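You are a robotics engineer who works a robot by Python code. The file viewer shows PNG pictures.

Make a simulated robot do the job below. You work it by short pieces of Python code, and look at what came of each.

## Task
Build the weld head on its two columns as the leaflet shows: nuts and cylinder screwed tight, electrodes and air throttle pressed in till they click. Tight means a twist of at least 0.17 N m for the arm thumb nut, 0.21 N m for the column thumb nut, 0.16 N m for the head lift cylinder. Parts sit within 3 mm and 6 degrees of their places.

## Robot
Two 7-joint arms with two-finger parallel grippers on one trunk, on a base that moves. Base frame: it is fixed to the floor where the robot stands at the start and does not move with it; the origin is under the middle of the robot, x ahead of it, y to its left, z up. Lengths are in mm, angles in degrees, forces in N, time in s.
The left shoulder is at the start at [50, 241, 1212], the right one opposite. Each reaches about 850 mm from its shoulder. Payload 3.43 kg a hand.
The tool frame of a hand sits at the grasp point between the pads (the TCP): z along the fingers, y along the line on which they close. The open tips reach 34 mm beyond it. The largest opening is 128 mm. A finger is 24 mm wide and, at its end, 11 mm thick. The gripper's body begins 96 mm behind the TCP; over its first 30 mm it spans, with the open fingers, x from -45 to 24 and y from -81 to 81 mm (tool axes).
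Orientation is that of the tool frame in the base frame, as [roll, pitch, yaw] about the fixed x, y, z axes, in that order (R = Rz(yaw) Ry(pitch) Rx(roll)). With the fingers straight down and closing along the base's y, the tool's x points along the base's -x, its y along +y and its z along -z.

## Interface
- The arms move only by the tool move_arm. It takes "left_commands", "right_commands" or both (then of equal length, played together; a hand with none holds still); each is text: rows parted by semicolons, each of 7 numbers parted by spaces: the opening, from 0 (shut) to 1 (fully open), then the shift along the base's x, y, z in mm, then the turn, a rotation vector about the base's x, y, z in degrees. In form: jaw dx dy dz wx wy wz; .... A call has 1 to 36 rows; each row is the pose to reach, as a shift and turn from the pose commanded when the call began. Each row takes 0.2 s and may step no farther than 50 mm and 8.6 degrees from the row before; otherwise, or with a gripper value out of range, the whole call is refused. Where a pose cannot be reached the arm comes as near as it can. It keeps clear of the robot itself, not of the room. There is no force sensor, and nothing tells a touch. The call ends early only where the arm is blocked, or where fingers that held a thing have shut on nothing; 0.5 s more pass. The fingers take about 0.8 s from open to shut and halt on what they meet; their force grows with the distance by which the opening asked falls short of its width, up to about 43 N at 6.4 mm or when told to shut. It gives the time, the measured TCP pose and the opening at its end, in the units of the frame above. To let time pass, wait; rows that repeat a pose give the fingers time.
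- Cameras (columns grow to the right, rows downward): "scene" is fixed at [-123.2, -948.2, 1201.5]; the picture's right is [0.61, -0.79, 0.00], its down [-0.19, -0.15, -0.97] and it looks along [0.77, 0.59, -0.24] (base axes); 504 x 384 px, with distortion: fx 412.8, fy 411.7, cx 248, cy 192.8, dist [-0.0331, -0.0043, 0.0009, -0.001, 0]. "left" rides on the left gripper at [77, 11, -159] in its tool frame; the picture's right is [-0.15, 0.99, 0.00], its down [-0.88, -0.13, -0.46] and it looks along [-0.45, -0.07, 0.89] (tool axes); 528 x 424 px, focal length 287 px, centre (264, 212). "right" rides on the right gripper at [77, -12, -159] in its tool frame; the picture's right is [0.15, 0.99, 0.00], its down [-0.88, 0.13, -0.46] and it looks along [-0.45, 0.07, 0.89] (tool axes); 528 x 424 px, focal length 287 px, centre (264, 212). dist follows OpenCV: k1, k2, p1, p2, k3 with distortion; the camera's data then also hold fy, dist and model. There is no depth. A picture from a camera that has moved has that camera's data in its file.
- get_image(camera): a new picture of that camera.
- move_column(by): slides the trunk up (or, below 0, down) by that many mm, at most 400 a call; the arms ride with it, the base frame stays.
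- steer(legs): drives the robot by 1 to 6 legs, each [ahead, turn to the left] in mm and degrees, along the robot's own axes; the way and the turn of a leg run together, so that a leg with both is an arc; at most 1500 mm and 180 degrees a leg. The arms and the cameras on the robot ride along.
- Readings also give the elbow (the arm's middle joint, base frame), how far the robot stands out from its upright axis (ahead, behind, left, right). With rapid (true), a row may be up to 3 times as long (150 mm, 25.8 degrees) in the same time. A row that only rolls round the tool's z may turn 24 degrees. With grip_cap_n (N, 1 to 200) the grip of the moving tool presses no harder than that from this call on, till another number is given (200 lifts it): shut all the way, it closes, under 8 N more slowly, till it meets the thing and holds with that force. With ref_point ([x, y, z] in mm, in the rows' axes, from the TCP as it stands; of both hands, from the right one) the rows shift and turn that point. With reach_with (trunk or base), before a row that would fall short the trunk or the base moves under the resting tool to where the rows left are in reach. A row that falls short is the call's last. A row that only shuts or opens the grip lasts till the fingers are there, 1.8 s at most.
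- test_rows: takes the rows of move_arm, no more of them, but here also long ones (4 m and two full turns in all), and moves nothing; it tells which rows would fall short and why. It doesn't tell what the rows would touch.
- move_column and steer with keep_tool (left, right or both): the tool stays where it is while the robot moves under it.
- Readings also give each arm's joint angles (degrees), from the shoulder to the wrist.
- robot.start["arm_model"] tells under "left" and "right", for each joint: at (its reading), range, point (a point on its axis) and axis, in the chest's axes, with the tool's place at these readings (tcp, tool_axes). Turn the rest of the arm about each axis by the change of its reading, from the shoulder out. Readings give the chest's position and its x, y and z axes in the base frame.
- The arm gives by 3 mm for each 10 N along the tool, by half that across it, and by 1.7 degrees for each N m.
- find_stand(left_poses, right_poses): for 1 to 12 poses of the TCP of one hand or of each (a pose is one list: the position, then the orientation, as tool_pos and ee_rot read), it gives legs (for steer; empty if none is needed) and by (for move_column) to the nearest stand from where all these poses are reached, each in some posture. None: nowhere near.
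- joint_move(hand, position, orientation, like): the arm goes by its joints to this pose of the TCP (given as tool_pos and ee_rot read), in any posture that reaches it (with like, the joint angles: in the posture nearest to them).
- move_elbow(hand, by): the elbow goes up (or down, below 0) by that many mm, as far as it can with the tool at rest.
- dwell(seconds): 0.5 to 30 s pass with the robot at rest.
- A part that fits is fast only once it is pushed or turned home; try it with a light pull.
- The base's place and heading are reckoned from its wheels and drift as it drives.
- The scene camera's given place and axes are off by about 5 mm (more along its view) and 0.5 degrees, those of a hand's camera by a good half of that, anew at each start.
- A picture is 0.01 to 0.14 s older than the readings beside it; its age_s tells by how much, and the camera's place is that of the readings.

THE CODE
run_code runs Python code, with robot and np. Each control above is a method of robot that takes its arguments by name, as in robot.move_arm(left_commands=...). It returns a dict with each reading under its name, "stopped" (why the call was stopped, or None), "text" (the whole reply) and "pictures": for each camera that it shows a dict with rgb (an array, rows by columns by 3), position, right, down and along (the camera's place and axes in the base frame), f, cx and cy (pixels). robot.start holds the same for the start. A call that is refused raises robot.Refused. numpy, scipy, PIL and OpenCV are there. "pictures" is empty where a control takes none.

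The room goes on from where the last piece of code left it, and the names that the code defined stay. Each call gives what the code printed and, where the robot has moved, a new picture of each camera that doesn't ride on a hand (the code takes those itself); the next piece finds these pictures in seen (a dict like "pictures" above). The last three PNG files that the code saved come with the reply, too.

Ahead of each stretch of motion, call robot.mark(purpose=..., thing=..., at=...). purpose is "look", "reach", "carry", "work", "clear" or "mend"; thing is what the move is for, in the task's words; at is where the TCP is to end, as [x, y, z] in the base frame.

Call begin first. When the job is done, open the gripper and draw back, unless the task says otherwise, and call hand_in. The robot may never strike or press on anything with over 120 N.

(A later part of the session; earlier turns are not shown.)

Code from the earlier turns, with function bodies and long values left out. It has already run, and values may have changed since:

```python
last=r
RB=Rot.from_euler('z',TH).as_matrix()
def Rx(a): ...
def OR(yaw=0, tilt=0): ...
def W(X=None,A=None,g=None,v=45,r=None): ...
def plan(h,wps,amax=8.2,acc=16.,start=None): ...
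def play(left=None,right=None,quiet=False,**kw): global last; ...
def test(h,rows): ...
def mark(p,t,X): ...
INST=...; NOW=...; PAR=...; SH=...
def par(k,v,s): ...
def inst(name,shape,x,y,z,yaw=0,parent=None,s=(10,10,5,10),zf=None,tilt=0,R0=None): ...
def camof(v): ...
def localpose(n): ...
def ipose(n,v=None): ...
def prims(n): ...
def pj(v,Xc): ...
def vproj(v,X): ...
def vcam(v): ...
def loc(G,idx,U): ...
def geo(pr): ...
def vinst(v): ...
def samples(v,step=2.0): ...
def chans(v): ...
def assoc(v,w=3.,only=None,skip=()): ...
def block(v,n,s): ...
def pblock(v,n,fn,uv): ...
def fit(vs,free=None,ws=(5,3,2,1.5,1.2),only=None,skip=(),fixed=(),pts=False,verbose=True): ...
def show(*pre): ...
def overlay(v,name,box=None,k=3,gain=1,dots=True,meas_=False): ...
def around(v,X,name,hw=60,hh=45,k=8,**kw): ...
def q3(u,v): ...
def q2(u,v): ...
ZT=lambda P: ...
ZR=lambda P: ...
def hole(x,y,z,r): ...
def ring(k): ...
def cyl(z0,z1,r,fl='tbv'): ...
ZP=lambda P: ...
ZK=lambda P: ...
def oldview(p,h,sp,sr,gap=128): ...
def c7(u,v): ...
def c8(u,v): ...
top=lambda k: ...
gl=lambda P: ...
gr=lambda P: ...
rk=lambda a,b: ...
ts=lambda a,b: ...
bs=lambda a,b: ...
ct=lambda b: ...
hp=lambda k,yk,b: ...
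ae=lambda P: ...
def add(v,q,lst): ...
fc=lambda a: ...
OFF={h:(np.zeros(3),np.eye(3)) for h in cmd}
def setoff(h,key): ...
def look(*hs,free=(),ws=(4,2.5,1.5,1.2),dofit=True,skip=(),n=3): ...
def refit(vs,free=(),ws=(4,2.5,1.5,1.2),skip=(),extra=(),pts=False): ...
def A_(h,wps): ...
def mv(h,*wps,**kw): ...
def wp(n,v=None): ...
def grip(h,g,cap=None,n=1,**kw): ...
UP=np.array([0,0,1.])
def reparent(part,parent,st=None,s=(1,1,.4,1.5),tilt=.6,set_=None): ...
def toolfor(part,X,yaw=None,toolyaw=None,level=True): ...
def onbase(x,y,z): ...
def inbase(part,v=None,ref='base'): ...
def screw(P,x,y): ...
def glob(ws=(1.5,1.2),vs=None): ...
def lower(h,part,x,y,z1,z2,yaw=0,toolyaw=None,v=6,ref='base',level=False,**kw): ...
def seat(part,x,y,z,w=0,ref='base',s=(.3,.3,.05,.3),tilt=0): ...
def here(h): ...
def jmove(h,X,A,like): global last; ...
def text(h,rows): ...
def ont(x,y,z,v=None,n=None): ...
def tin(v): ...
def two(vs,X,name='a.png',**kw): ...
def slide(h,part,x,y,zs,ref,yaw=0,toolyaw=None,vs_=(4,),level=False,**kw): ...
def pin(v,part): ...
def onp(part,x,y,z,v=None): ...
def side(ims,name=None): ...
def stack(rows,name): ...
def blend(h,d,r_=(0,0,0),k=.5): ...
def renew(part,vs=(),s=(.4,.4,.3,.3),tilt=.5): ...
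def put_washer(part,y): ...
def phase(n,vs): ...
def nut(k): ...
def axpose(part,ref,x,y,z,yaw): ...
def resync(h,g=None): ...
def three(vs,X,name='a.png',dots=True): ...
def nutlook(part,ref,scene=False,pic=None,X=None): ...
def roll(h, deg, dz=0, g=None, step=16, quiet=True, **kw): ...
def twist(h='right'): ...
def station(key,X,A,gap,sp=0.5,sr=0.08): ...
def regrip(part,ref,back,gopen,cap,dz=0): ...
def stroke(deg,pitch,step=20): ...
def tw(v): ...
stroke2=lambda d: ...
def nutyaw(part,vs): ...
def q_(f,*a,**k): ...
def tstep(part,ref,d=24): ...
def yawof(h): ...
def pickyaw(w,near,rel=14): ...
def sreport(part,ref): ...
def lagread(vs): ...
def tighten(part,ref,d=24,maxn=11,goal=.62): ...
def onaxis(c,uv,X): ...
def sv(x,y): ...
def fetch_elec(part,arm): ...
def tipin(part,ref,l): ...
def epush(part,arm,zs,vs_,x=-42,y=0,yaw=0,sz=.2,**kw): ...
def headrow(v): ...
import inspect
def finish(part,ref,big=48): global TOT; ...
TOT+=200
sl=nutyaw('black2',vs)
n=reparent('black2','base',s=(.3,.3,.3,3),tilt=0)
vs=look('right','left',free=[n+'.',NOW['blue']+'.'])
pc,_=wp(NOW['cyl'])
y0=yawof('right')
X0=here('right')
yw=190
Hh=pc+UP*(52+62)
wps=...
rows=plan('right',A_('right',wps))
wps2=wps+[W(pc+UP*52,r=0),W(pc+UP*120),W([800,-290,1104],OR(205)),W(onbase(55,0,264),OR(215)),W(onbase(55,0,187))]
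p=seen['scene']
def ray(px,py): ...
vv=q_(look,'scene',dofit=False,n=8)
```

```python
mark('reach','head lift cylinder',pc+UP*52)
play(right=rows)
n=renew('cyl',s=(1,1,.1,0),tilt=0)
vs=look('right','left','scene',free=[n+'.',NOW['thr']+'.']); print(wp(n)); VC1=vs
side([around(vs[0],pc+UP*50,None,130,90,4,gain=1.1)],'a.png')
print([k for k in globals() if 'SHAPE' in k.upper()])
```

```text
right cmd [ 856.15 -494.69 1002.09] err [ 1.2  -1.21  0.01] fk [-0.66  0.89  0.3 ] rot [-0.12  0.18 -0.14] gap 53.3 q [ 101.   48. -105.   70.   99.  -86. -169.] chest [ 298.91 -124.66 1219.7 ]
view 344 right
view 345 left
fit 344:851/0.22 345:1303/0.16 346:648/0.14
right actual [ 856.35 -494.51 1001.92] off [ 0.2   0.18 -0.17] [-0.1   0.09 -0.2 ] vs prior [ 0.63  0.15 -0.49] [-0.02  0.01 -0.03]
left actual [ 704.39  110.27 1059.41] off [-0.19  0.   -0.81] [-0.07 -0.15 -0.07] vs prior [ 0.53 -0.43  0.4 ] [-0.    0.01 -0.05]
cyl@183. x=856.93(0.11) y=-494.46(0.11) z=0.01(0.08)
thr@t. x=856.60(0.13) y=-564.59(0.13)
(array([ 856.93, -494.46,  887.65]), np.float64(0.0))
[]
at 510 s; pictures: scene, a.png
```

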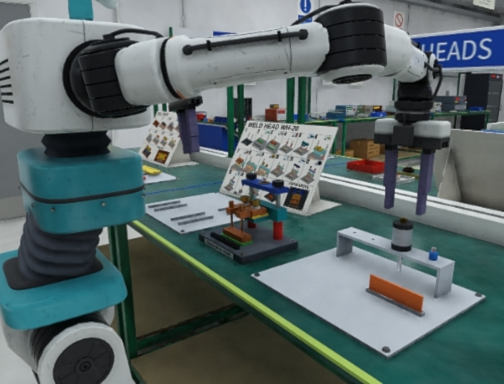

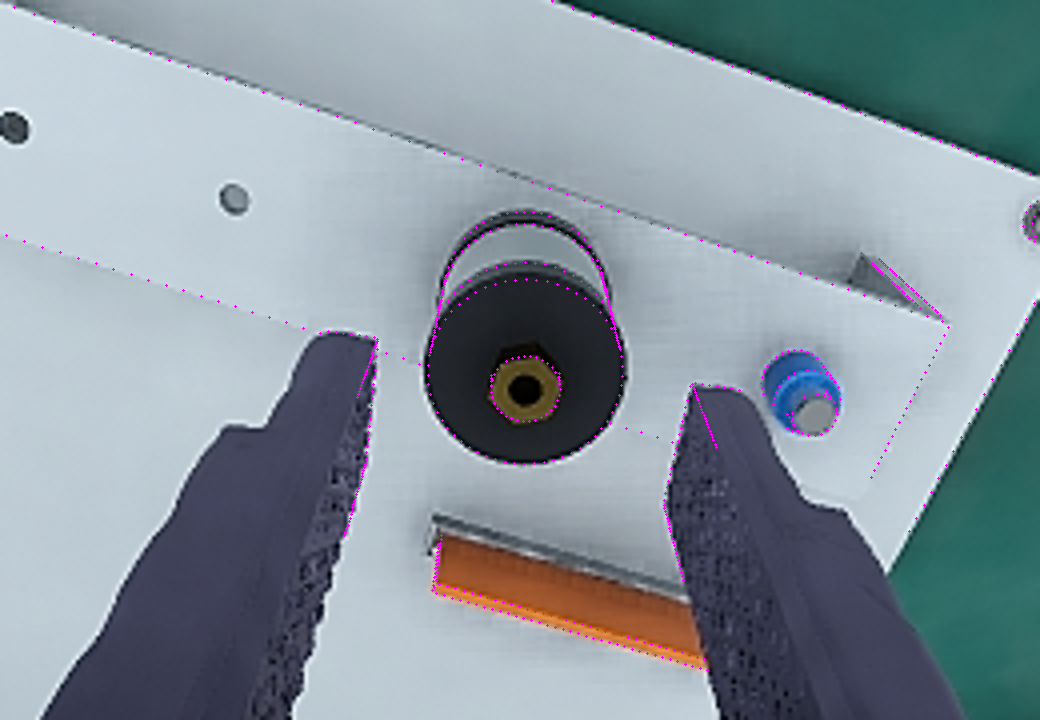

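```python
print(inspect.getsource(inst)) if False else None
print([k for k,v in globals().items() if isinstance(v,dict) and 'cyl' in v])
v8=q_(look,'right',n=10,dofit=False); v8['st']=vs[0]['st']; v8['tag']=vs[0]['tag']
side([around(v8,pc+UP*60,None,30,36,10,gain=2.5,dots=False),around(v8,wp(NOW['thr'])[0]+UP*12,None,18,18,20,gain=1,dots=False)],'a.png')
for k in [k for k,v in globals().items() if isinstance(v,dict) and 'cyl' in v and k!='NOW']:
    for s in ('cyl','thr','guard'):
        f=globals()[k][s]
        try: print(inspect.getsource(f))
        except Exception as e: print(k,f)
```

```text
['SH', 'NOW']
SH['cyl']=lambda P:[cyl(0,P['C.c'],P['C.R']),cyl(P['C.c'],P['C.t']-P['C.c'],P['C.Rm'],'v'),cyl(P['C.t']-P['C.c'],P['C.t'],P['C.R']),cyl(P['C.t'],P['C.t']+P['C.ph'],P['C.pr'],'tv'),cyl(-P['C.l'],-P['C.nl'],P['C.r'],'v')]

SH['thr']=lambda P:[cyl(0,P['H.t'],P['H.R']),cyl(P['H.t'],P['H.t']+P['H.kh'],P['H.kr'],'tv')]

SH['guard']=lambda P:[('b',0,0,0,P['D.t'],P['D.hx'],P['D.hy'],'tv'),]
at 510 s; pictures: a.png
```

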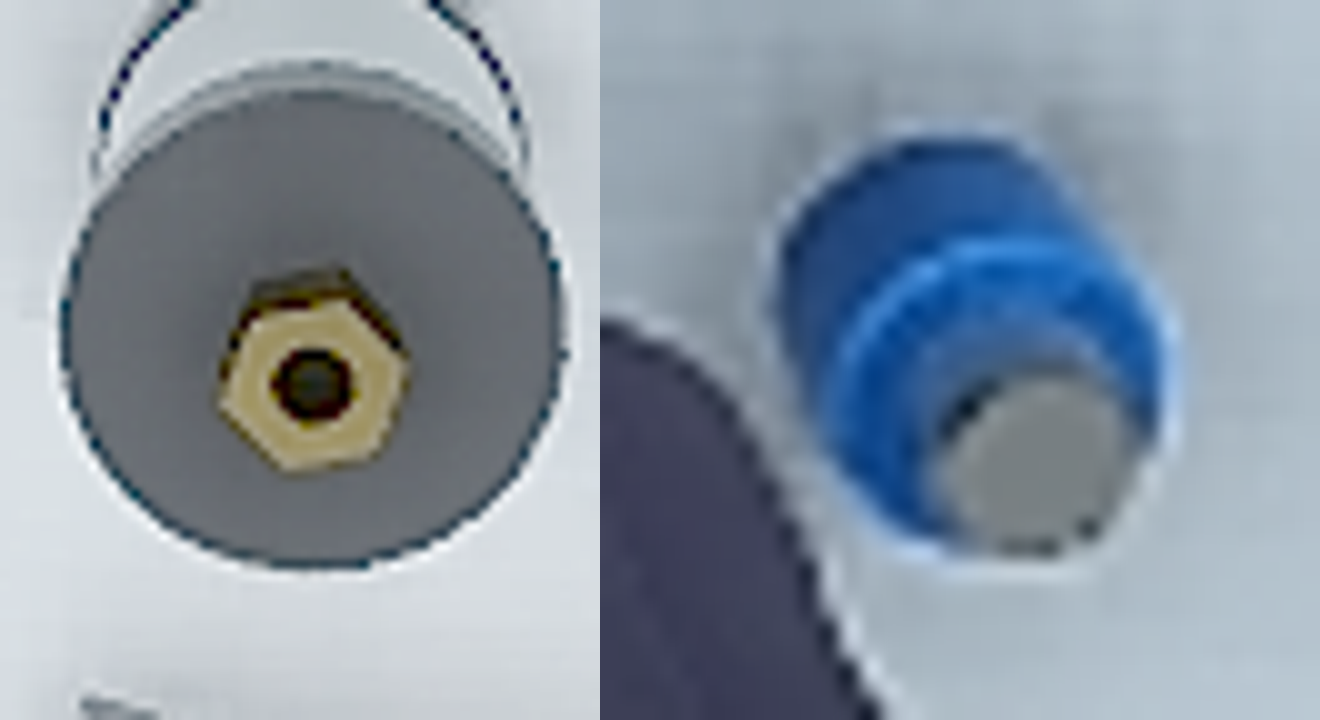

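```python
SH['cyl']=lambda P:[cyl(0,P['C.c'],P['C.R']),cyl(P['C.c'],P['C.t']-P['C.c'],P['C.Rm'],'v'),cyl(P['C.t']-P['C.c'],P['C.t'],P['C.R']),cyl(P['C.t'],P['C.t']+P['C.ph'],P['C.pr'],''),hole(0,0,P['C.t']+P['C.ph'],P['C.hr']),cyl(-P['C.l'],-P['C.nl'],P['C.r'],'v')]
for k,x,s in (('C.R',19.6,1),('C.Rm',19,.5),('C.t',56,1),('C.c',8.5,1),('C.ph',8,1),('C.hr',3,.5),('C.l',52,3)): par(k,x,s)
VC1[0]['rgb']=v8['rgb']
for k in list(VC1[0]): 
    if k not in v8: print(k,end=' ')
refit(VC1,[NOW['cyl']+'.','C.R','C.t','C.c','C.ph','C.hr'],ws=(2.5,2,1.5,1.2,1.2))
from scipy.ndimage import map_coordinates
def hexyaw(v):
    R_,t=ipose(NOW['cyl'],v); Rc,C=camof(v)[:2]; a=np.radians(np.arange(0,360,3)); im=v['rgb'].astype(float); Y=im[...,0]+im[...,1]-1.2*im[...,2]; tot=0
    for r in (6.0,6.3,6.6,6.9):
        P=t+(R_@np.c_[r*np.cos(a),r*np.sin(a),0*a+PAR['C.t']+PAR['C.ph']].T).T; q=(P-C)@Rc
        s=map_coordinates(Y,[v['cy']+v['f']*q[:,1]/q[:,2]+PXO,v['cx']+v['f']*q[:,0]/q[:,2]+PXO],order=1); tot+=np.mean(s*np.exp(6j*a))
    return np.degrees(np.angle(tot))/6%60,abs(tot)/4
PXO=-.5; print(hexyaw(VC1[0])); PXO=0; print(hexyaw(VC1[0]))
side([around(VC1[0],pc+UP*45,None,36,45,8,gain=1.5),around(VC1[2],pc+UP*15,None,25,45,8,gain=1.3)],'a.png')
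```

```text
ch as fit 344:809/0.17 345:1307/0.16 346:650/0.14
right actual [ 856.38 -494.56 1001.88] off [ 0.23  0.13 -0.21] [-0.09  0.1  -0.2 ] vs prior [ 0.66  0.11 -0.52] [-0.01  0.02 -0.03]
left actual [ 704.4   110.28 1059.41] off [-0.18  0.01 -0.81] [-0.07 -0.14 -0.07] vs prior [ 0.54 -0.42  0.4 ] [-0.01  0.01 -0.05]
cyl@183. x=856.85(0.11) y=-494.45(0.10) z=0.05(0.10)
C.R =19.66(0.07) m=19.03(0.27)
C.t =55.89(0.32)
C.c =9.98(0.34)
C.ph =9.05(0.39)
C.hr =3.13(0.10)
(np.float64(0.300580679045756), np.float64(10.44040635149487))
(np.float64(0.3303008321639981), np.float64(8.63816325487435))
at 510 s; pictures: a.png
```

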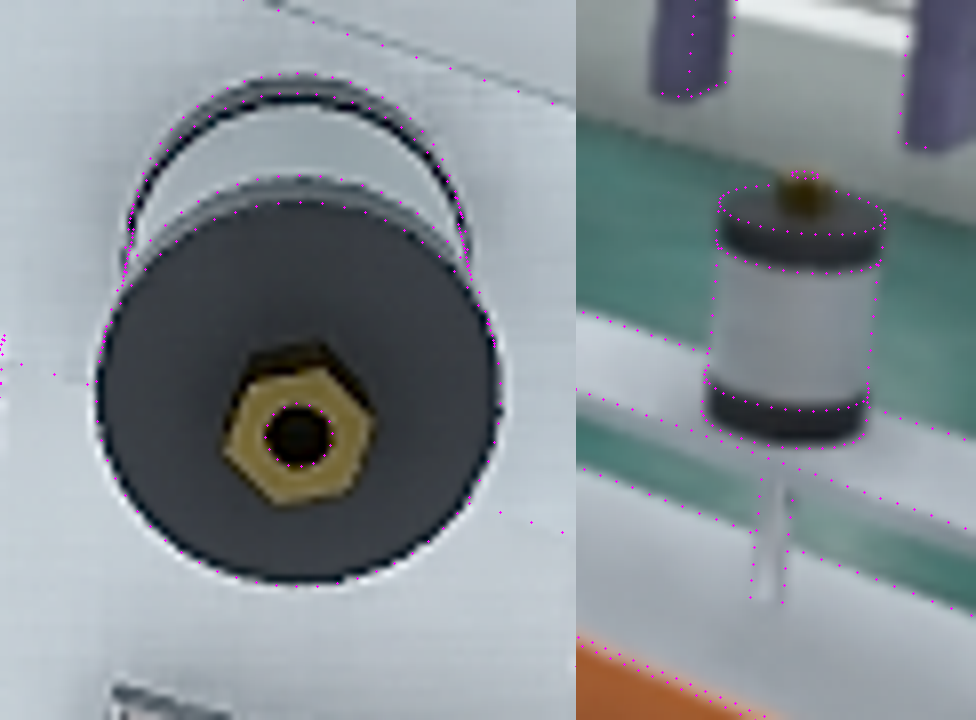

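```python
PXO=-.5
pc,_=wp(NOW['cyl'])
mv('right',W(pc+UP*75,OR(183),v=25,r=4),W(pc+UP*52,v=14))
v=look('right',free=[NOW['cyl']+'.']); VC2=v
d=pc+UP*52-here('right'); print(d)
grip('right',0,cap=25)
n=renew('cyl',s=(.7,.7,.2,0),tilt=1)
vs=look('right','scene',free=[n+'.']); VC3=vs
side([around(vs[0],pc+UP*45,None,90,70,4,gain=1.3),around(vs[1],pc+UP*15,None,25,35,8,gain=1.3)],'a.png')
```

```text
right cmd [ 856.62 -494.59  939.91] err [ 0.4  -0.58  1.19] fk [-0.85  1.55  0.69] rot [-0.1  0.3  0.2] gap 53.3 q [  96.   48. -108.   70.   99.  -78. -162.] chest [ 298.91 -124.66 1219.3 ]
view 348 right
fit 348:697/0.24
right actual [ 856.43 -494.34  941.6 ] off [-0.19  0.24  1.69] [-0.04  0.34  0.11] vs prior [ 0.82 -0.43  1.08] [ 0.02  0.05 -0.09]
cyl@183. x=856.79(0.08) y=-494.57(0.12) z=-0.01(0.10)
[ 0.42 -0.11 -1.9 ]
right cmd [ 856.62 -494.59  939.91] err [ 0.65 -0.72  1.29] fk [-0.92  1.53  0.75] rot [0.  0.2 0.2] gap 39.3 q [  96.   48. -108.   70.   99.  -78. -162.] chest [ 298.81 -124.68 1219.3 ]
view 349 right
fit 349:618/0.21 350:620/0.14
right actual [ 856.6  -494.42  940.57] off [-0.02  0.17  0.66] [-0.03  0.28  0.14] vs prior [ 0.95 -0.44 -0.03] [-0.01  0.04 -0.06]
cyl@184. x=856.81(0.10) y=-494.51(0.14) z=0.14(0.13) rx=-0.20(0.16) ry=0.02(0.13)
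at 513 s; pictures: scene, a.png
```

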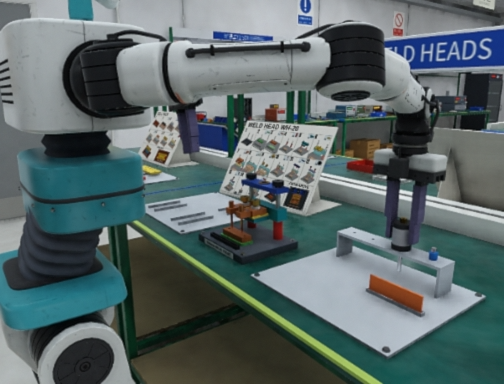

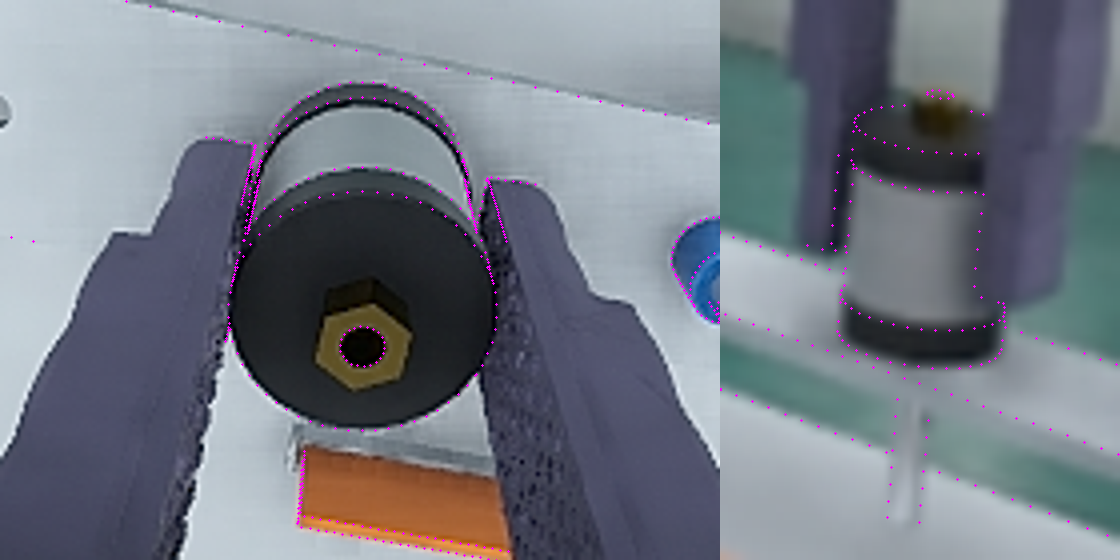

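```python
n=reparent('cyl','right',s=(.7,.5,.5,0),tilt=1.5)
mark('carry','head lift cylinder',onbase(55,0,135+53+5))
X0=here('right')
mv('right',W(X0+UP*12,v=6,r=1),W(X0+UP*68,v=18))
vs=look('right','left','scene',free=[n+'.'],n=6); VC4=vs; print(hexyaw(vs[0]))
X=onp('cyl',0,0,0)
side([around(vs[0],X+UP*25,None,70,80,4,gain=1.3),around(vs[1],X,None,40,40,8,gain=1.3),around(vs[2],X,None,22,40,8,gain=1.3,dots=False)],'a.png')
```

```text
cyl@185 [ -0.37   0.17 -52.78] 176.66
right cmd [ 856.62 -494.59 1007.91] err [1.87 0.08 0.59] fk [ 0.05  1.02 -0.18] rot [0.  0.2 0.2] gap 39.3 q [ 101.   48. -105.   70.   99.  -87. -162.] chest [ 299.03 -124.72 1219.3 ]
view 351 right
view 352 left
fit 351:771/0.18 352:1309/0.16 353:662/0.14
right actual [ 857.51 -494.48 1007.26] off [ 0.89  0.11 -0.65] [-0.    0.26  0.16] vs prior [ 0.89 -0.14 -0.9 ] [0.03 0.03 0.  ]
left actual [ 704.5   110.22 1059.37] off [-0.08 -0.04 -0.85] [-0.06 -0.13 -0.07] vs prior [ 0.88 -0.46  0.63] [-0.01 -0.03 -0.04]
cyl@185. x=-0.27(0.10) y=0.18(0.13) z=-53.18(0.17) rx=0.22(0.14) ry=0.22(0.12)
(np.float64(0.294273987995396), np.float64(11.47930101249444))
at 514 s; pictures: scene, a.png
```

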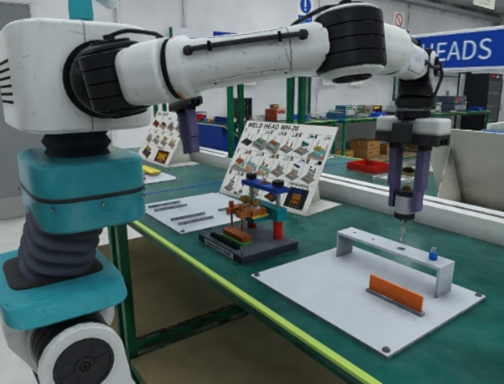

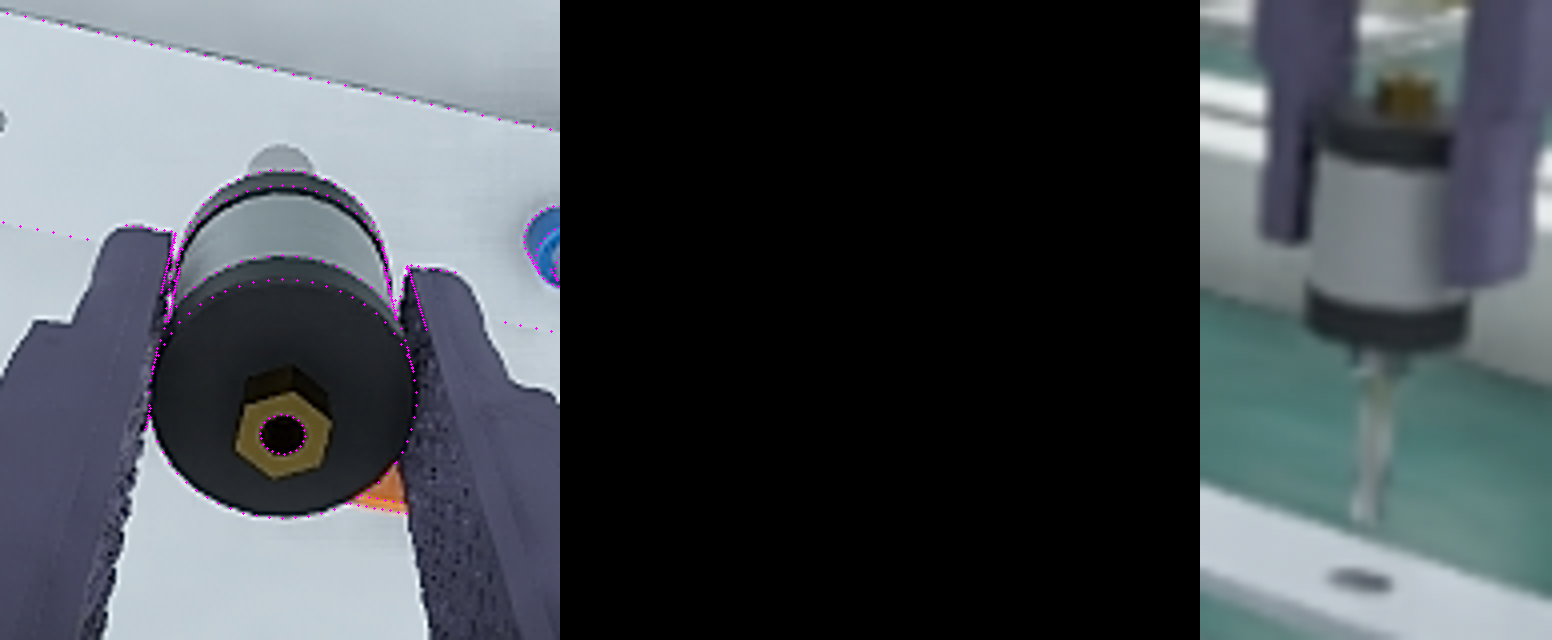

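```python
YC=218
Xb=onp('blue',0,0,15); print(Xb,PAR['U.t'],PAR['U.bh'])
blend('right',(0.2,-.35,-.3),(0,0,0),k=.8)
T,A=toolfor('cyl',Xb+UP*17,toolyaw=YC,level=False); print(T)
wps=[W([852,-470,1040],OR(186),v=30,r=30),W([795,-250,1106],OR(210),v=30,r=40),W([T[0],T[1],1106],A,v=30,r=14),W(T,A,v=14)]
rows=plan('right',A_('right',wps),acc=10); test('right',rows)
play(right=rows)
def cyllook(scene=True,pic='a.png',z=10):
    n=renew('cyl',s=(.3,.3,.4,0),tilt=1)
    vs=q_(look,*(('right','left','scene') if scene else ('right','left')),free=[n+'.']); p=inbase('cyl',ref=NOW['blue'])
    print('in hand',[round(PAR[n+'.'+k],2) for k in ('x','y','z','rx','ry')],'off',OFF['right'][0],'lag',tw(vs[0]),'hex %.1f'%hexyaw(vs[0])[0],last['right_finger_gap'],last['right_joint angles'][6])
    X=onp('cyl',0,0,z)
    if pic: side([around(vs[0],X+UP*20,None,70,75,4,gain=1.3),around(vs[1],X,None,50,50,6,gain=1.3)]+([around(vs[2],X,None,22,37,8,gain=1.3,dots=False)] if scene else []),pic)
    return vs,p
vs,p=cyllook()
```

```text
[ 776.21 -145.28  974.61] 12.013307729333457 3.0577663221388955
[ 775.89 -145.3  1044.79]
right 20 every row is in reach
right cmd [ 775.55 -145.04 1045.16] err [-1.53  0.01  1.34] fk [ 0.28 -0.01  1.14] rot [0.28 0.02 0.03] gap 39.3 q [ 105.   14.  -99.   84.  105.  -86. -149.] chest [ 300.16 -126.36 1219.2 ]
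cyl in blue@134 [-0.8   1.43 33.52] yaw 34.11 lean [ 0.03 -0.16]
in hand [np.float64(-0.13), np.float64(0.03), np.float64(-52.84), np.float64(0.11), np.float64(-0.02)] off [-0.33  0.8   0.81] lag [ 0.03 -0.04  0.06  0.04] hex 0.0 39.3 -149.3
at 519 s; pictures: scene, a.png
```

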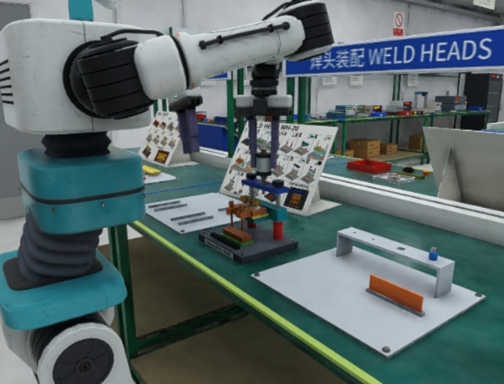

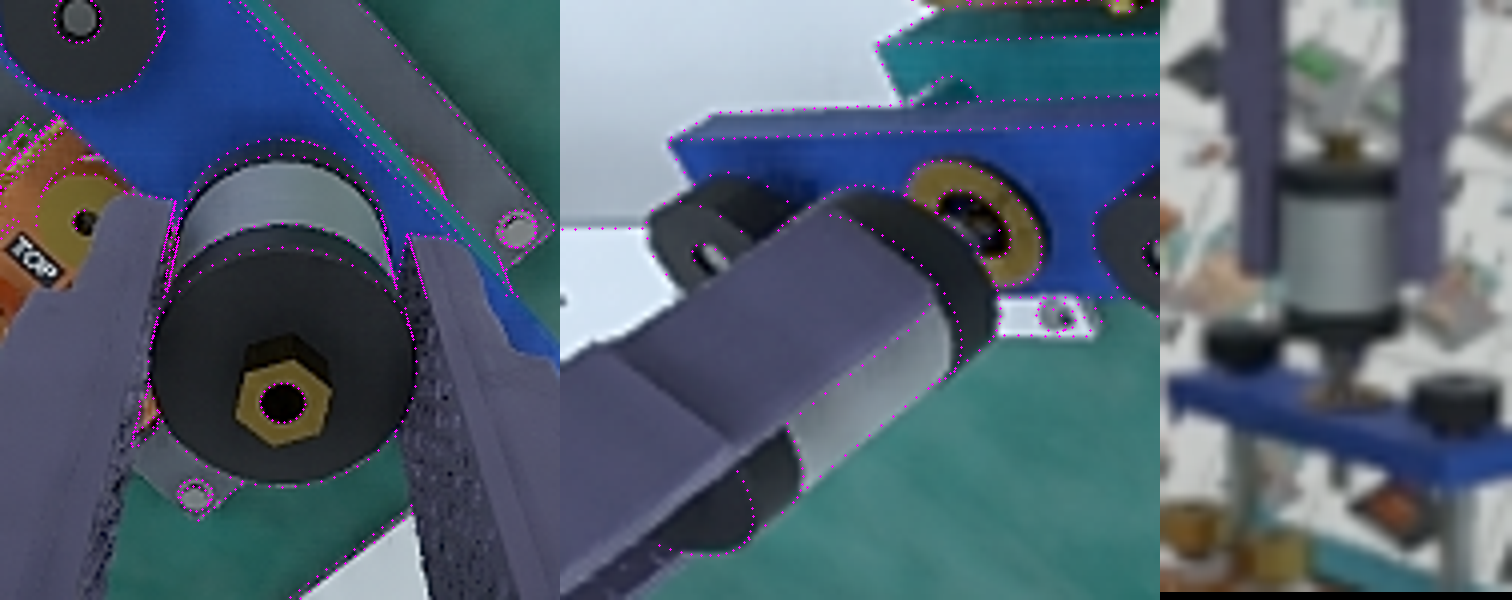

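```python
blend('right',(0,0,0),(0.2,0,0),k=.25)
T,A=toolfor('cyl',Xb+UP*12.5,toolyaw=YC,level=False)
FREE=OFF['right']
mv('right',W(T,A,v=3,r=1),W(T-UP*6.5,v=2.5))
vs,p=cyllook()
```

```text
right cmd [ 776.33 -145.93 1032.84] err [0.05 0.36 2.26] fk [-0.01 -0.31  1.33] rot [ 0.08 -0.02  0.23] gap 39.3 q [ 104.   13. -100.   84.  104.  -86. -149.] chest [ 300.06 -126.39 1219.2 ]
cyl in blue@134 [ 0.02 -0.5  21.71] yaw 34.16 lean [0.17 0.52]
in hand [np.float64(-0.02), np.float64(-0.05), np.float64(-52.87), np.float64(0.02), np.float64(-0.12)] off [-0.12  0.41  1.35] lag [ 0.23  0.06 -0.01  0.09] hex 59.6 39.3 -149.2
at 520 s; pictures: scene, a.png
```

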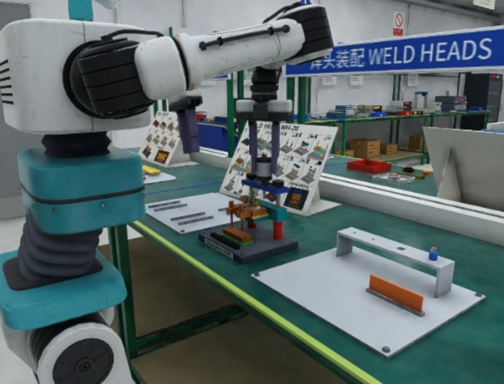

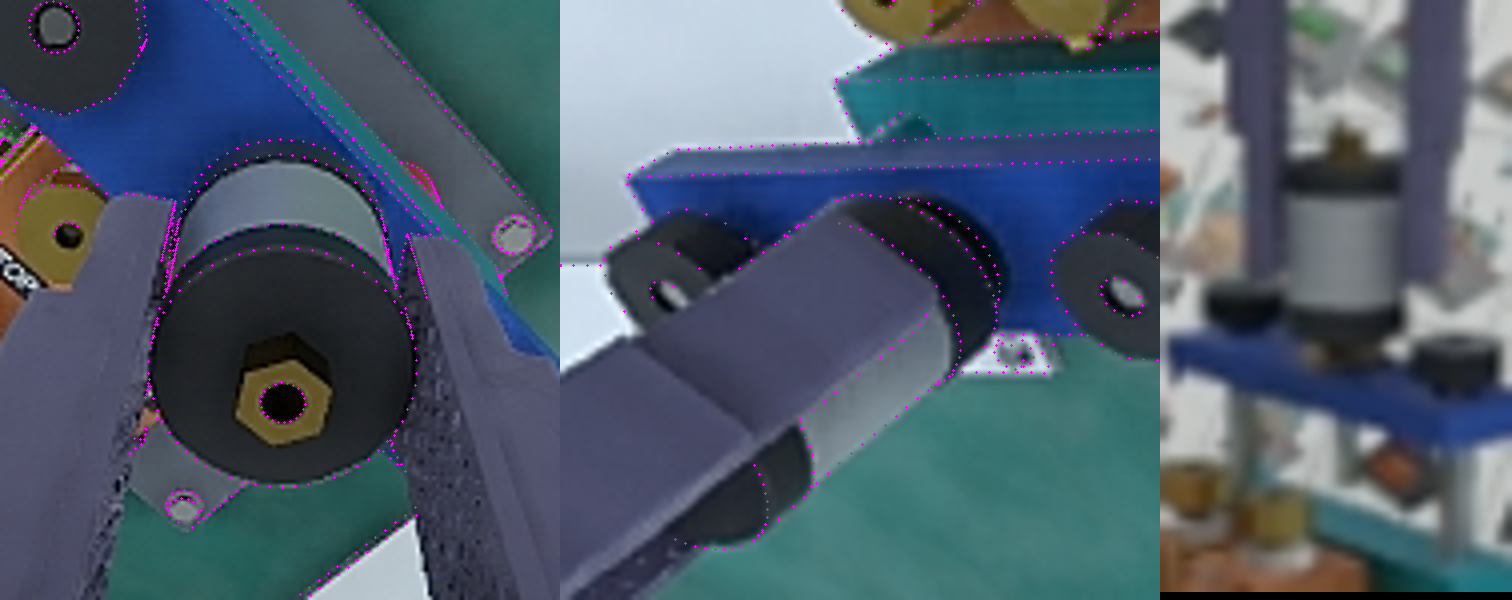

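```python
mv('right',W(here('right')+[0,.45,-1.7],v=2))
vs,p=cyllook()
```

```text
right cmd [ 776.33 -145.48 1031.14] err [ 0.05 -0.09  3.96] fk [-0.24 -0.8   3.32] rot [ 0.   -0.08  0.23] gap 39.3 q [ 104.   13. -100.   84.  104.  -86. -149.] chest [ 299.75 -126.38 1219.3 ]
cyl in blue@134 [-0.16 -0.64 21.68] yaw 34.15 lean [0.3  0.69]
in hand [np.float64(0.11), np.float64(0.1), np.float64(-52.57), np.float64(0.13), np.float64(-0.35)] off [-0.27 -0.03  2.72] lag [ 0.23  0.05 -0.01  0.08] hex 0.1 39.3 -149.2
at 520 s; pictures: scene, a.png
```

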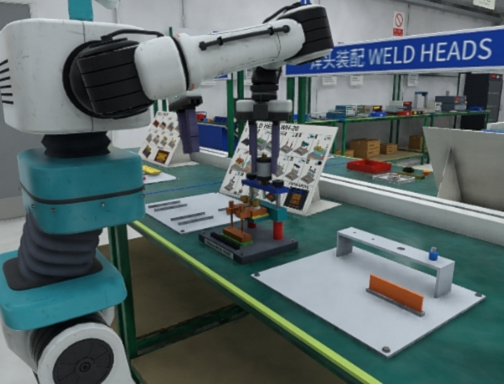

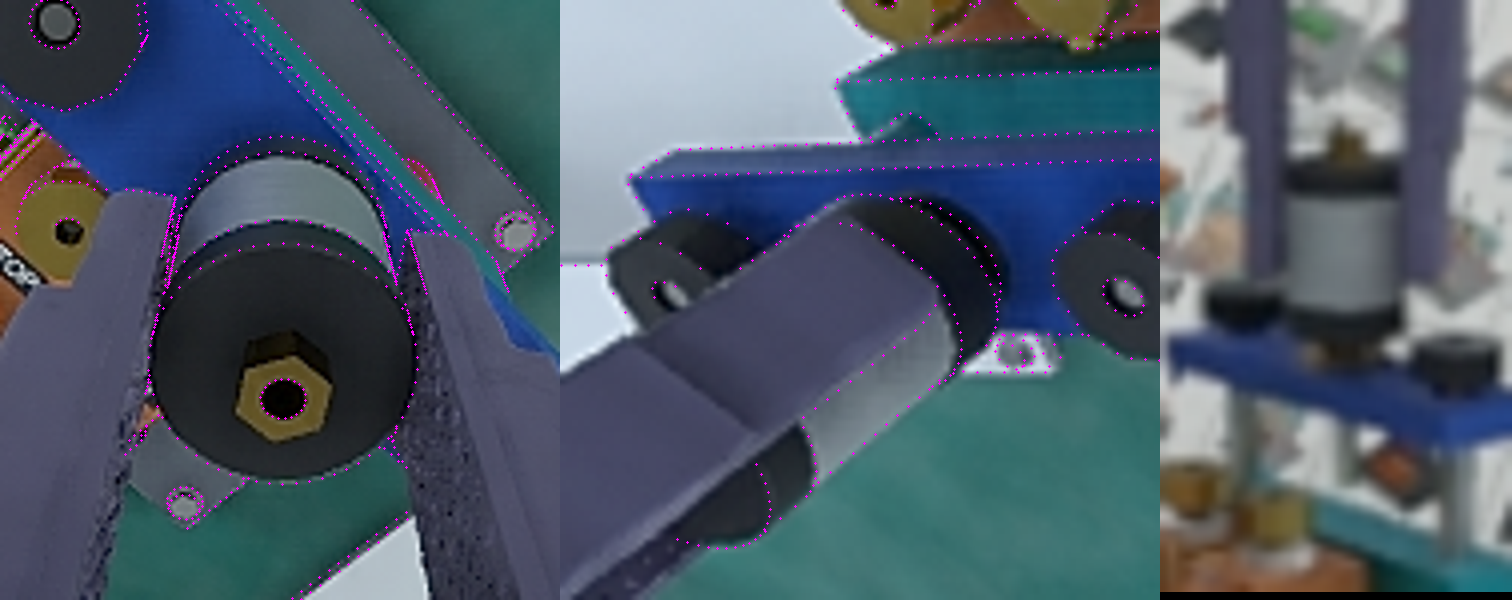

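```python
mark('work','head lift cylinder',Xb+UP*53)
stroke(316,1.0); TOT=316
vs,p=cyllook()
```

```text
cyl in blue@134 [ 0.12 -0.17 20.17] yaw 78.54 lean [-0.02  0.33]
in hand [np.float64(-0.2), np.float64(-0.07), np.float64(-52.59), np.float64(0.01), np.float64(-0.05)] off [-0.09  0.    2.11] lag [-0.07 -0.09 -0.2   0.46] hex 59.5 39.3 156.4
at 524 s; pictures: scene, a.png
```

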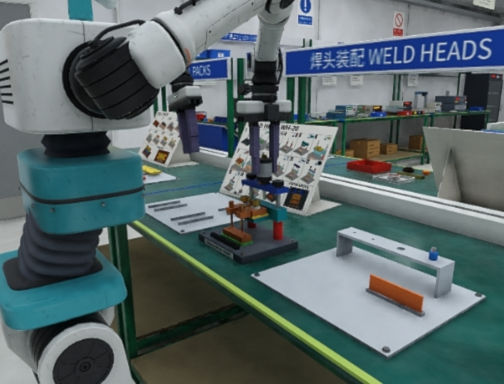

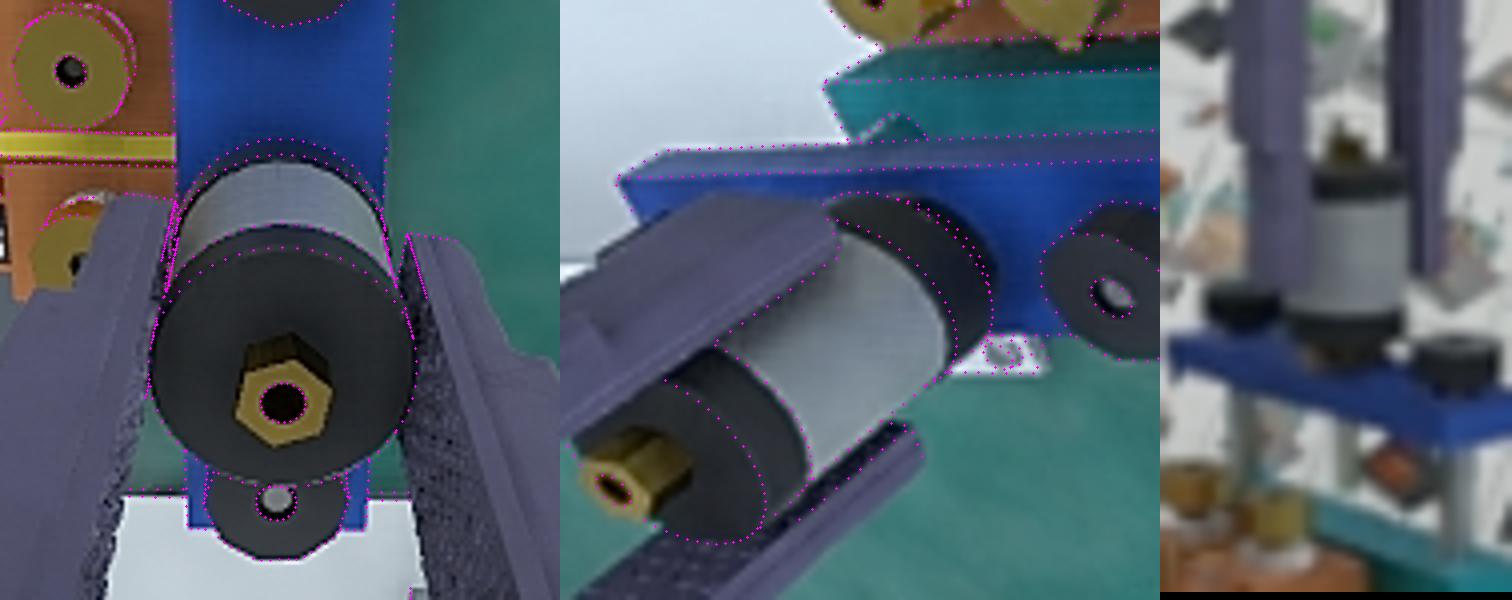

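```python
def cregrip(back,cap,dz=0):
    grip('right',48,quiet=True); nn=q_(reparent,'cyl',NOW['blue'],s=(.3,.3,.5,0),tilt=1)
    vs=q_(look,'right','left',free=[nn+'.']); inbase('cyl',ref=NOW['blue'])
    assert np.hypot(PAR[nn+'.rx'],PAR[nn+'.ry'])<1.5
    roll('right',-back,step=23,dz=dz)
    grip('right',0,cap=cap,quiet=True)
    vs=q_(look,'right','left',free=[nn+'.']); q_(reparent,'cyl','right'); print('regripped: hex %.1f'%hexyaw(dict(vs[0]))[0],tw(vs[0]),last['right_joint angles'][6],OFF['right'][0])
cregrip(324,15,-1.8)
stroke(324,1.55); TOT+=324
vs,p=cyllook()
```

```text
cyl in blue@134 [ 0.03 -0.16 20.33] yaw 78.54 lean [0.05 0.42]
regripped: hex 59.2 [-0.27 -0.19 -0.12 -0.15] -156.1 [-0.23  0.09  0.17]
cyl in blue@134 [-0.12 -0.11 18.74] yaw 114.90 lean [0.19 0.16]
in hand [np.float64(-0.21), np.float64(-0.06), np.float64(-52.32), np.float64(0.07), np.float64(0.13)] off [-0.06  0.06  0.  ] lag [-0.37 -0.36 -0.36  0.21] hex 59.8 39.2 157.0
at 535 s; pictures: scene, a.png
```

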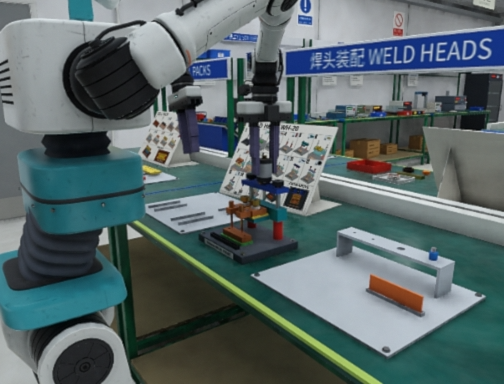

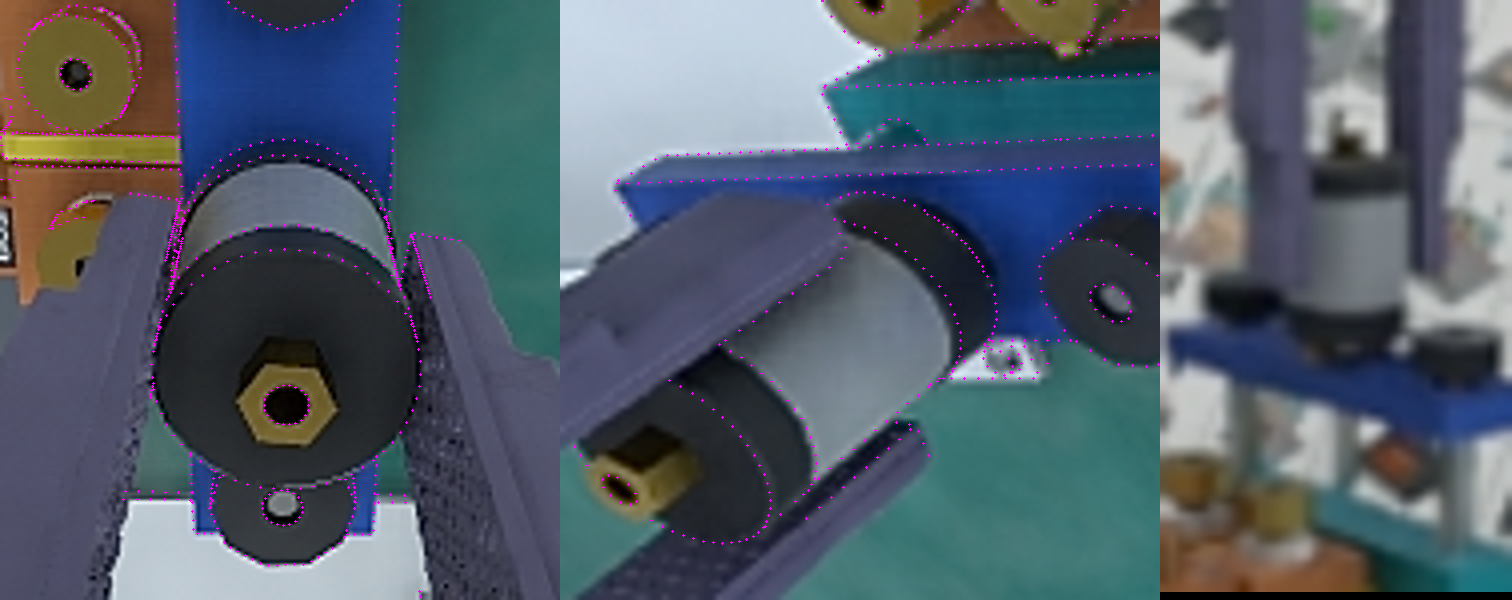

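```python
for i in range(2):
    z0=p[2]
    cregrip(324,15,0)
    stroke(324,1.5); TOT+=324
    vs,p=cyllook()
    if z0-p[2]<.8: break
print(TOT)
```

```text
cyl in blue@134 [-0.14  0.   18.7 ] yaw 114.90 lean [0.17 0.05]
regripped: hex 59.7 [-0.07  0.06 -0.08 -0.05] -156.3 [-0.06  0.13 -0.28]
cyl in blue@134 [-0.08 -0.11 17.49] yaw 151.16 lean [0.14 0.25]
in hand [np.float64(-0.17), np.float64(-0.08), np.float64(-51.79), np.float64(0.04), np.float64(0.21)] off [-0.06  0.26 -0.44] lag [0.13 0.18 0.09 0.22] hex 0.3 39.4 156.8
cyl in blue@134 [-0.04 -0.05 17.66] yaw 151.16 lean [0.06 0.33]
regripped: hex 0.1 [0.13 0.02 0.09 0.07] -156.5 [-0.16  0.13  0.29]
cyl in blue@134 [ 0.01 -0.12 16.14] yaw -172.42 lean [0.13 0.21]
in hand [np.float64(-0.18), np.float64(-0.08), np.float64(-52.26), np.float64(0.03), np.float64(0.03)] off [0.   0.05 0.03] lag [-0.37 -0.34 -0.39  0.49] hex 59.5 38.9 157.8
1288
at 555 s; pictures: scene, a.png
```

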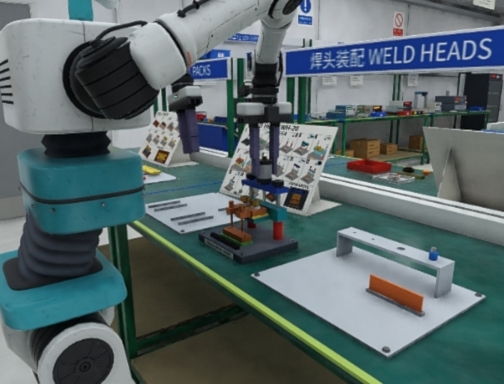

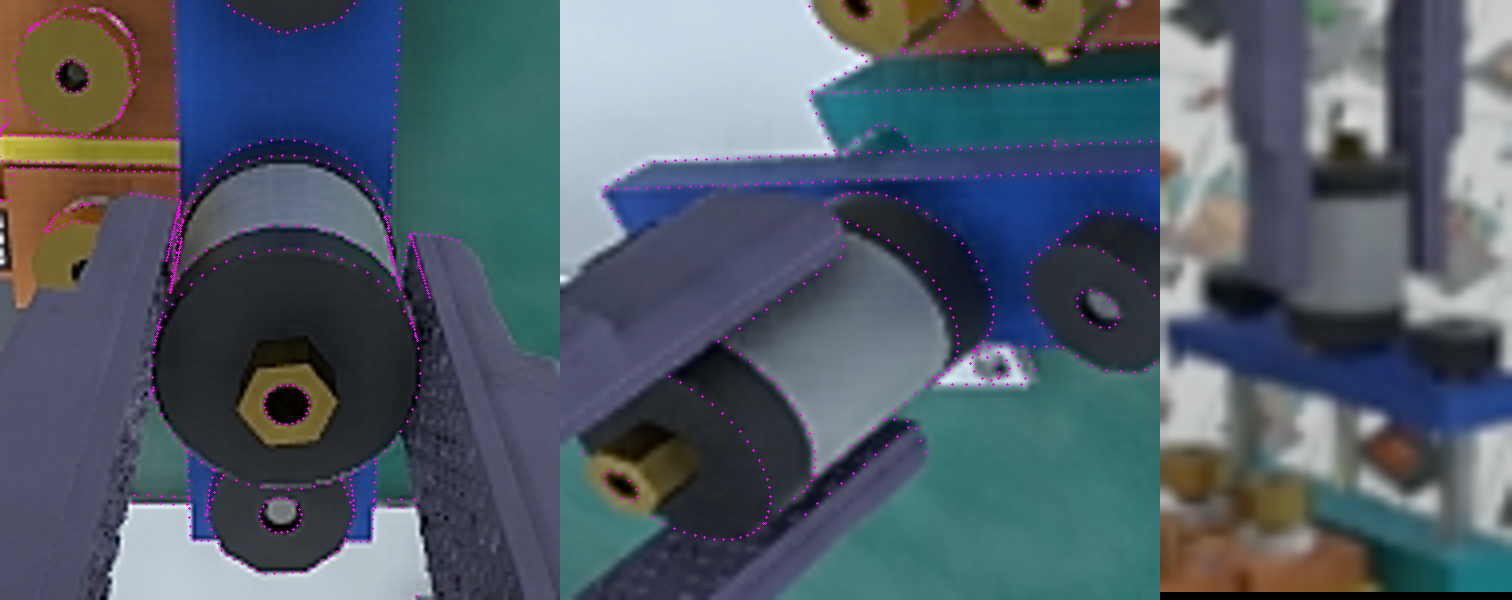

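```python
cregrip(324,25,0)
stroke(200,1.5); TOT+=200
vs,p=cyllook(); h0=0; ns=0
while True:
    h1=hexyaw(vs[0])[0]; sl=(h1-h0+8)%60-8; h0=h1; ns+=sl>12; print('slip',round(sl,1),'total',TOT)
    if (sl>12 and lagread(vs)>.6) or ns>=2 or last['right_joint angles'][6]>140: break
    roll('right',26); TOT+=26; vs,p=cyllook()
```

```text
cyl in blue@134 [-0.14 -0.   16.08] yaw -172.42 lean [0.13 0.18]
regripped: hex 59.4 [-0.07  0.05 -0.04 -0.04] -156.3 [-0.06  0.28  0.  ]
cyl in blue@134 [-0.08 -0.49 15.62] yaw -11.83 lean [0.1  0.34]
in hand [np.float64(0.43), np.float64(-0.3), np.float64(-52.04), np.float64(-0.17), np.float64(0.01)] off [-0.66 -0.1   0.14] lag [0.53 0.55 0.51 0.55] hex 46.6 38.9 39.9
slip 46.6 total 1488
cyl in blue@134 [-0.01 -0.26 15.61] yaw -37.57 lean [0.02 0.25]
in hand [np.float64(0.49), np.float64(-0.24), np.float64(-52.14), np.float64(-0.09), np.float64(-0.03)] off [-0.67  0.26  0.22] lag [0.43 0.61 0.59 0.81] hex 11.6 38.9 65.0
slip 25.0 total 1514
at 565 s; pictures: scene, a.png
```

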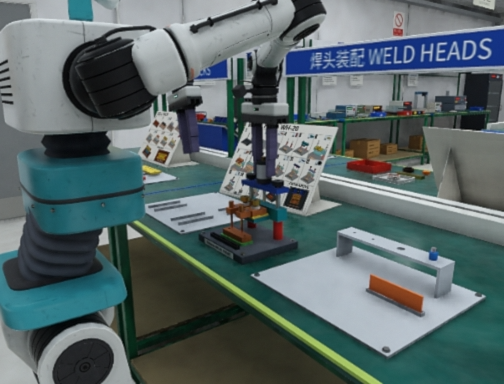

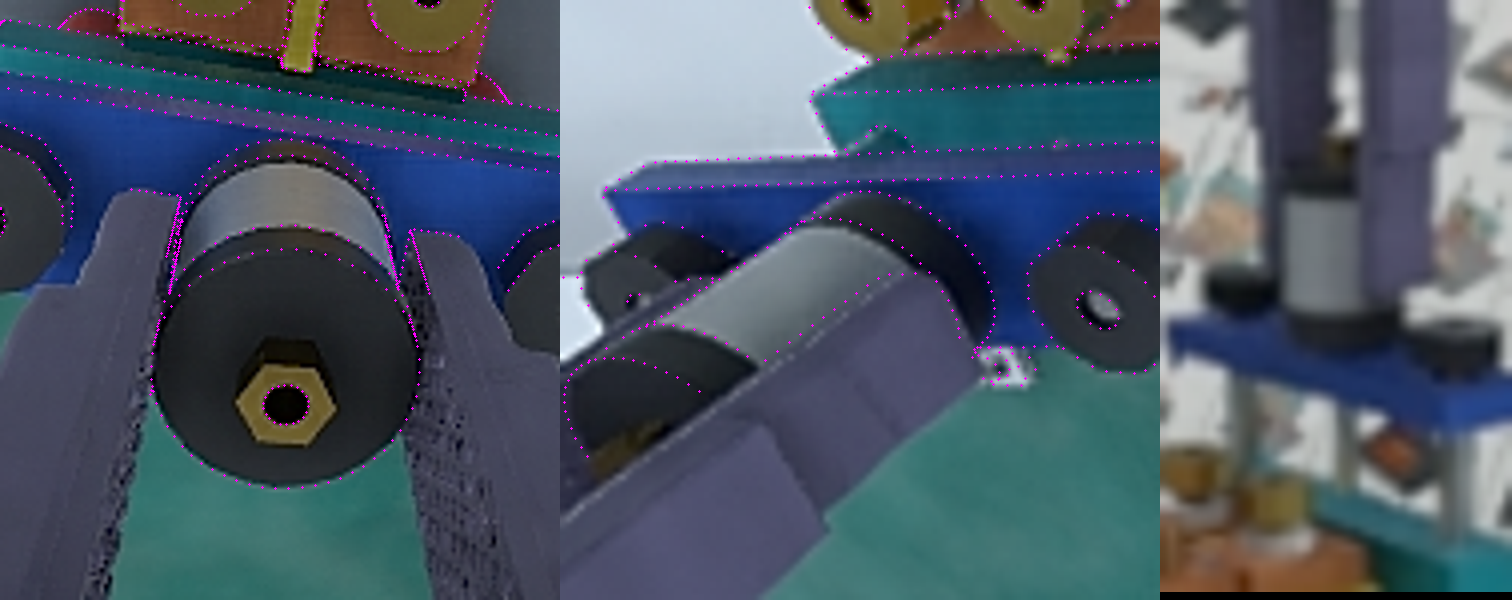

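```python
grip('right',0,cap=38,quiet=True); roll('right',18); TOT+=18
vs,p=cyllook(pic=None); l0=tw(vs[0])
mark('clear','head lift cylinder',here('right')+UP*60)
grip('right',50,quiet=True); nn=q_(reparent,'cyl',NOW['blue'],s=(.3,.3,.5,0),tilt=.5)
vs=look('right','left','scene',free=[nn+'.'],n=5); inbase('cyl',ref=NOW['blue']); print('spring back',l0-tw(vs[0]),'hex',hexyaw(vs[0])); VC9=vs
X=onp('cyl',0,0,10)
side([around(vs[0],X+UP*20,None,70,75,4,gain=1.3),around(vs[1],X,None,50,50,6,gain=1.3),around(vs[2],X-UP*20,None,22,37,8,gain=1.5,dots=False)],'a.png')
```

```text
cyl in blue@134 [ 0.01 -0.31 15.66] yaw -55.52 lean [-0.1   0.39]
in hand [np.float64(0.08), np.float64(-0.24), np.float64(-52.06), np.float64(-0.1), np.float64(-0.21)] off [-0.16  0.31  0.19] lag [0.83 0.85 0.67 0.86] hex 29.4 38.9 82.3
view 400 right
view 401 left
fit 400:1387/0.22 401:1240/0.18 402:609/0.14
right actual [ 776.27 -145.44 1027.26] off [-0.06  0.07  0.12] [0.15 0.01 0.11] vs prior [-0.    0.59 -0.58] [-0.06 -0.    0.04]
left actual [ 704.37  110.27 1059.44] off [-0.21 -0.   -0.78] [-0.07 -0.15 -0.07] vs prior [ 0.07  0.4  -0.3 ] [-0.01 -0.02 -0.03]
cyl@204. x=-0.00(0.11) y=-0.35(0.16) z=15.62(0.14) rx=-0.31(0.16) ry=-0.07(0.14)
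cyl in blue@134 [-0.   -0.35 15.62] yaw -55.52 lean [-0.07  0.31]
spring back [0.7  0.79 0.64 0.75] hex (np.float64(29.611798719194667), np.float64(12.686477409441533))
at 568 s; pictures: scene, a.png
```

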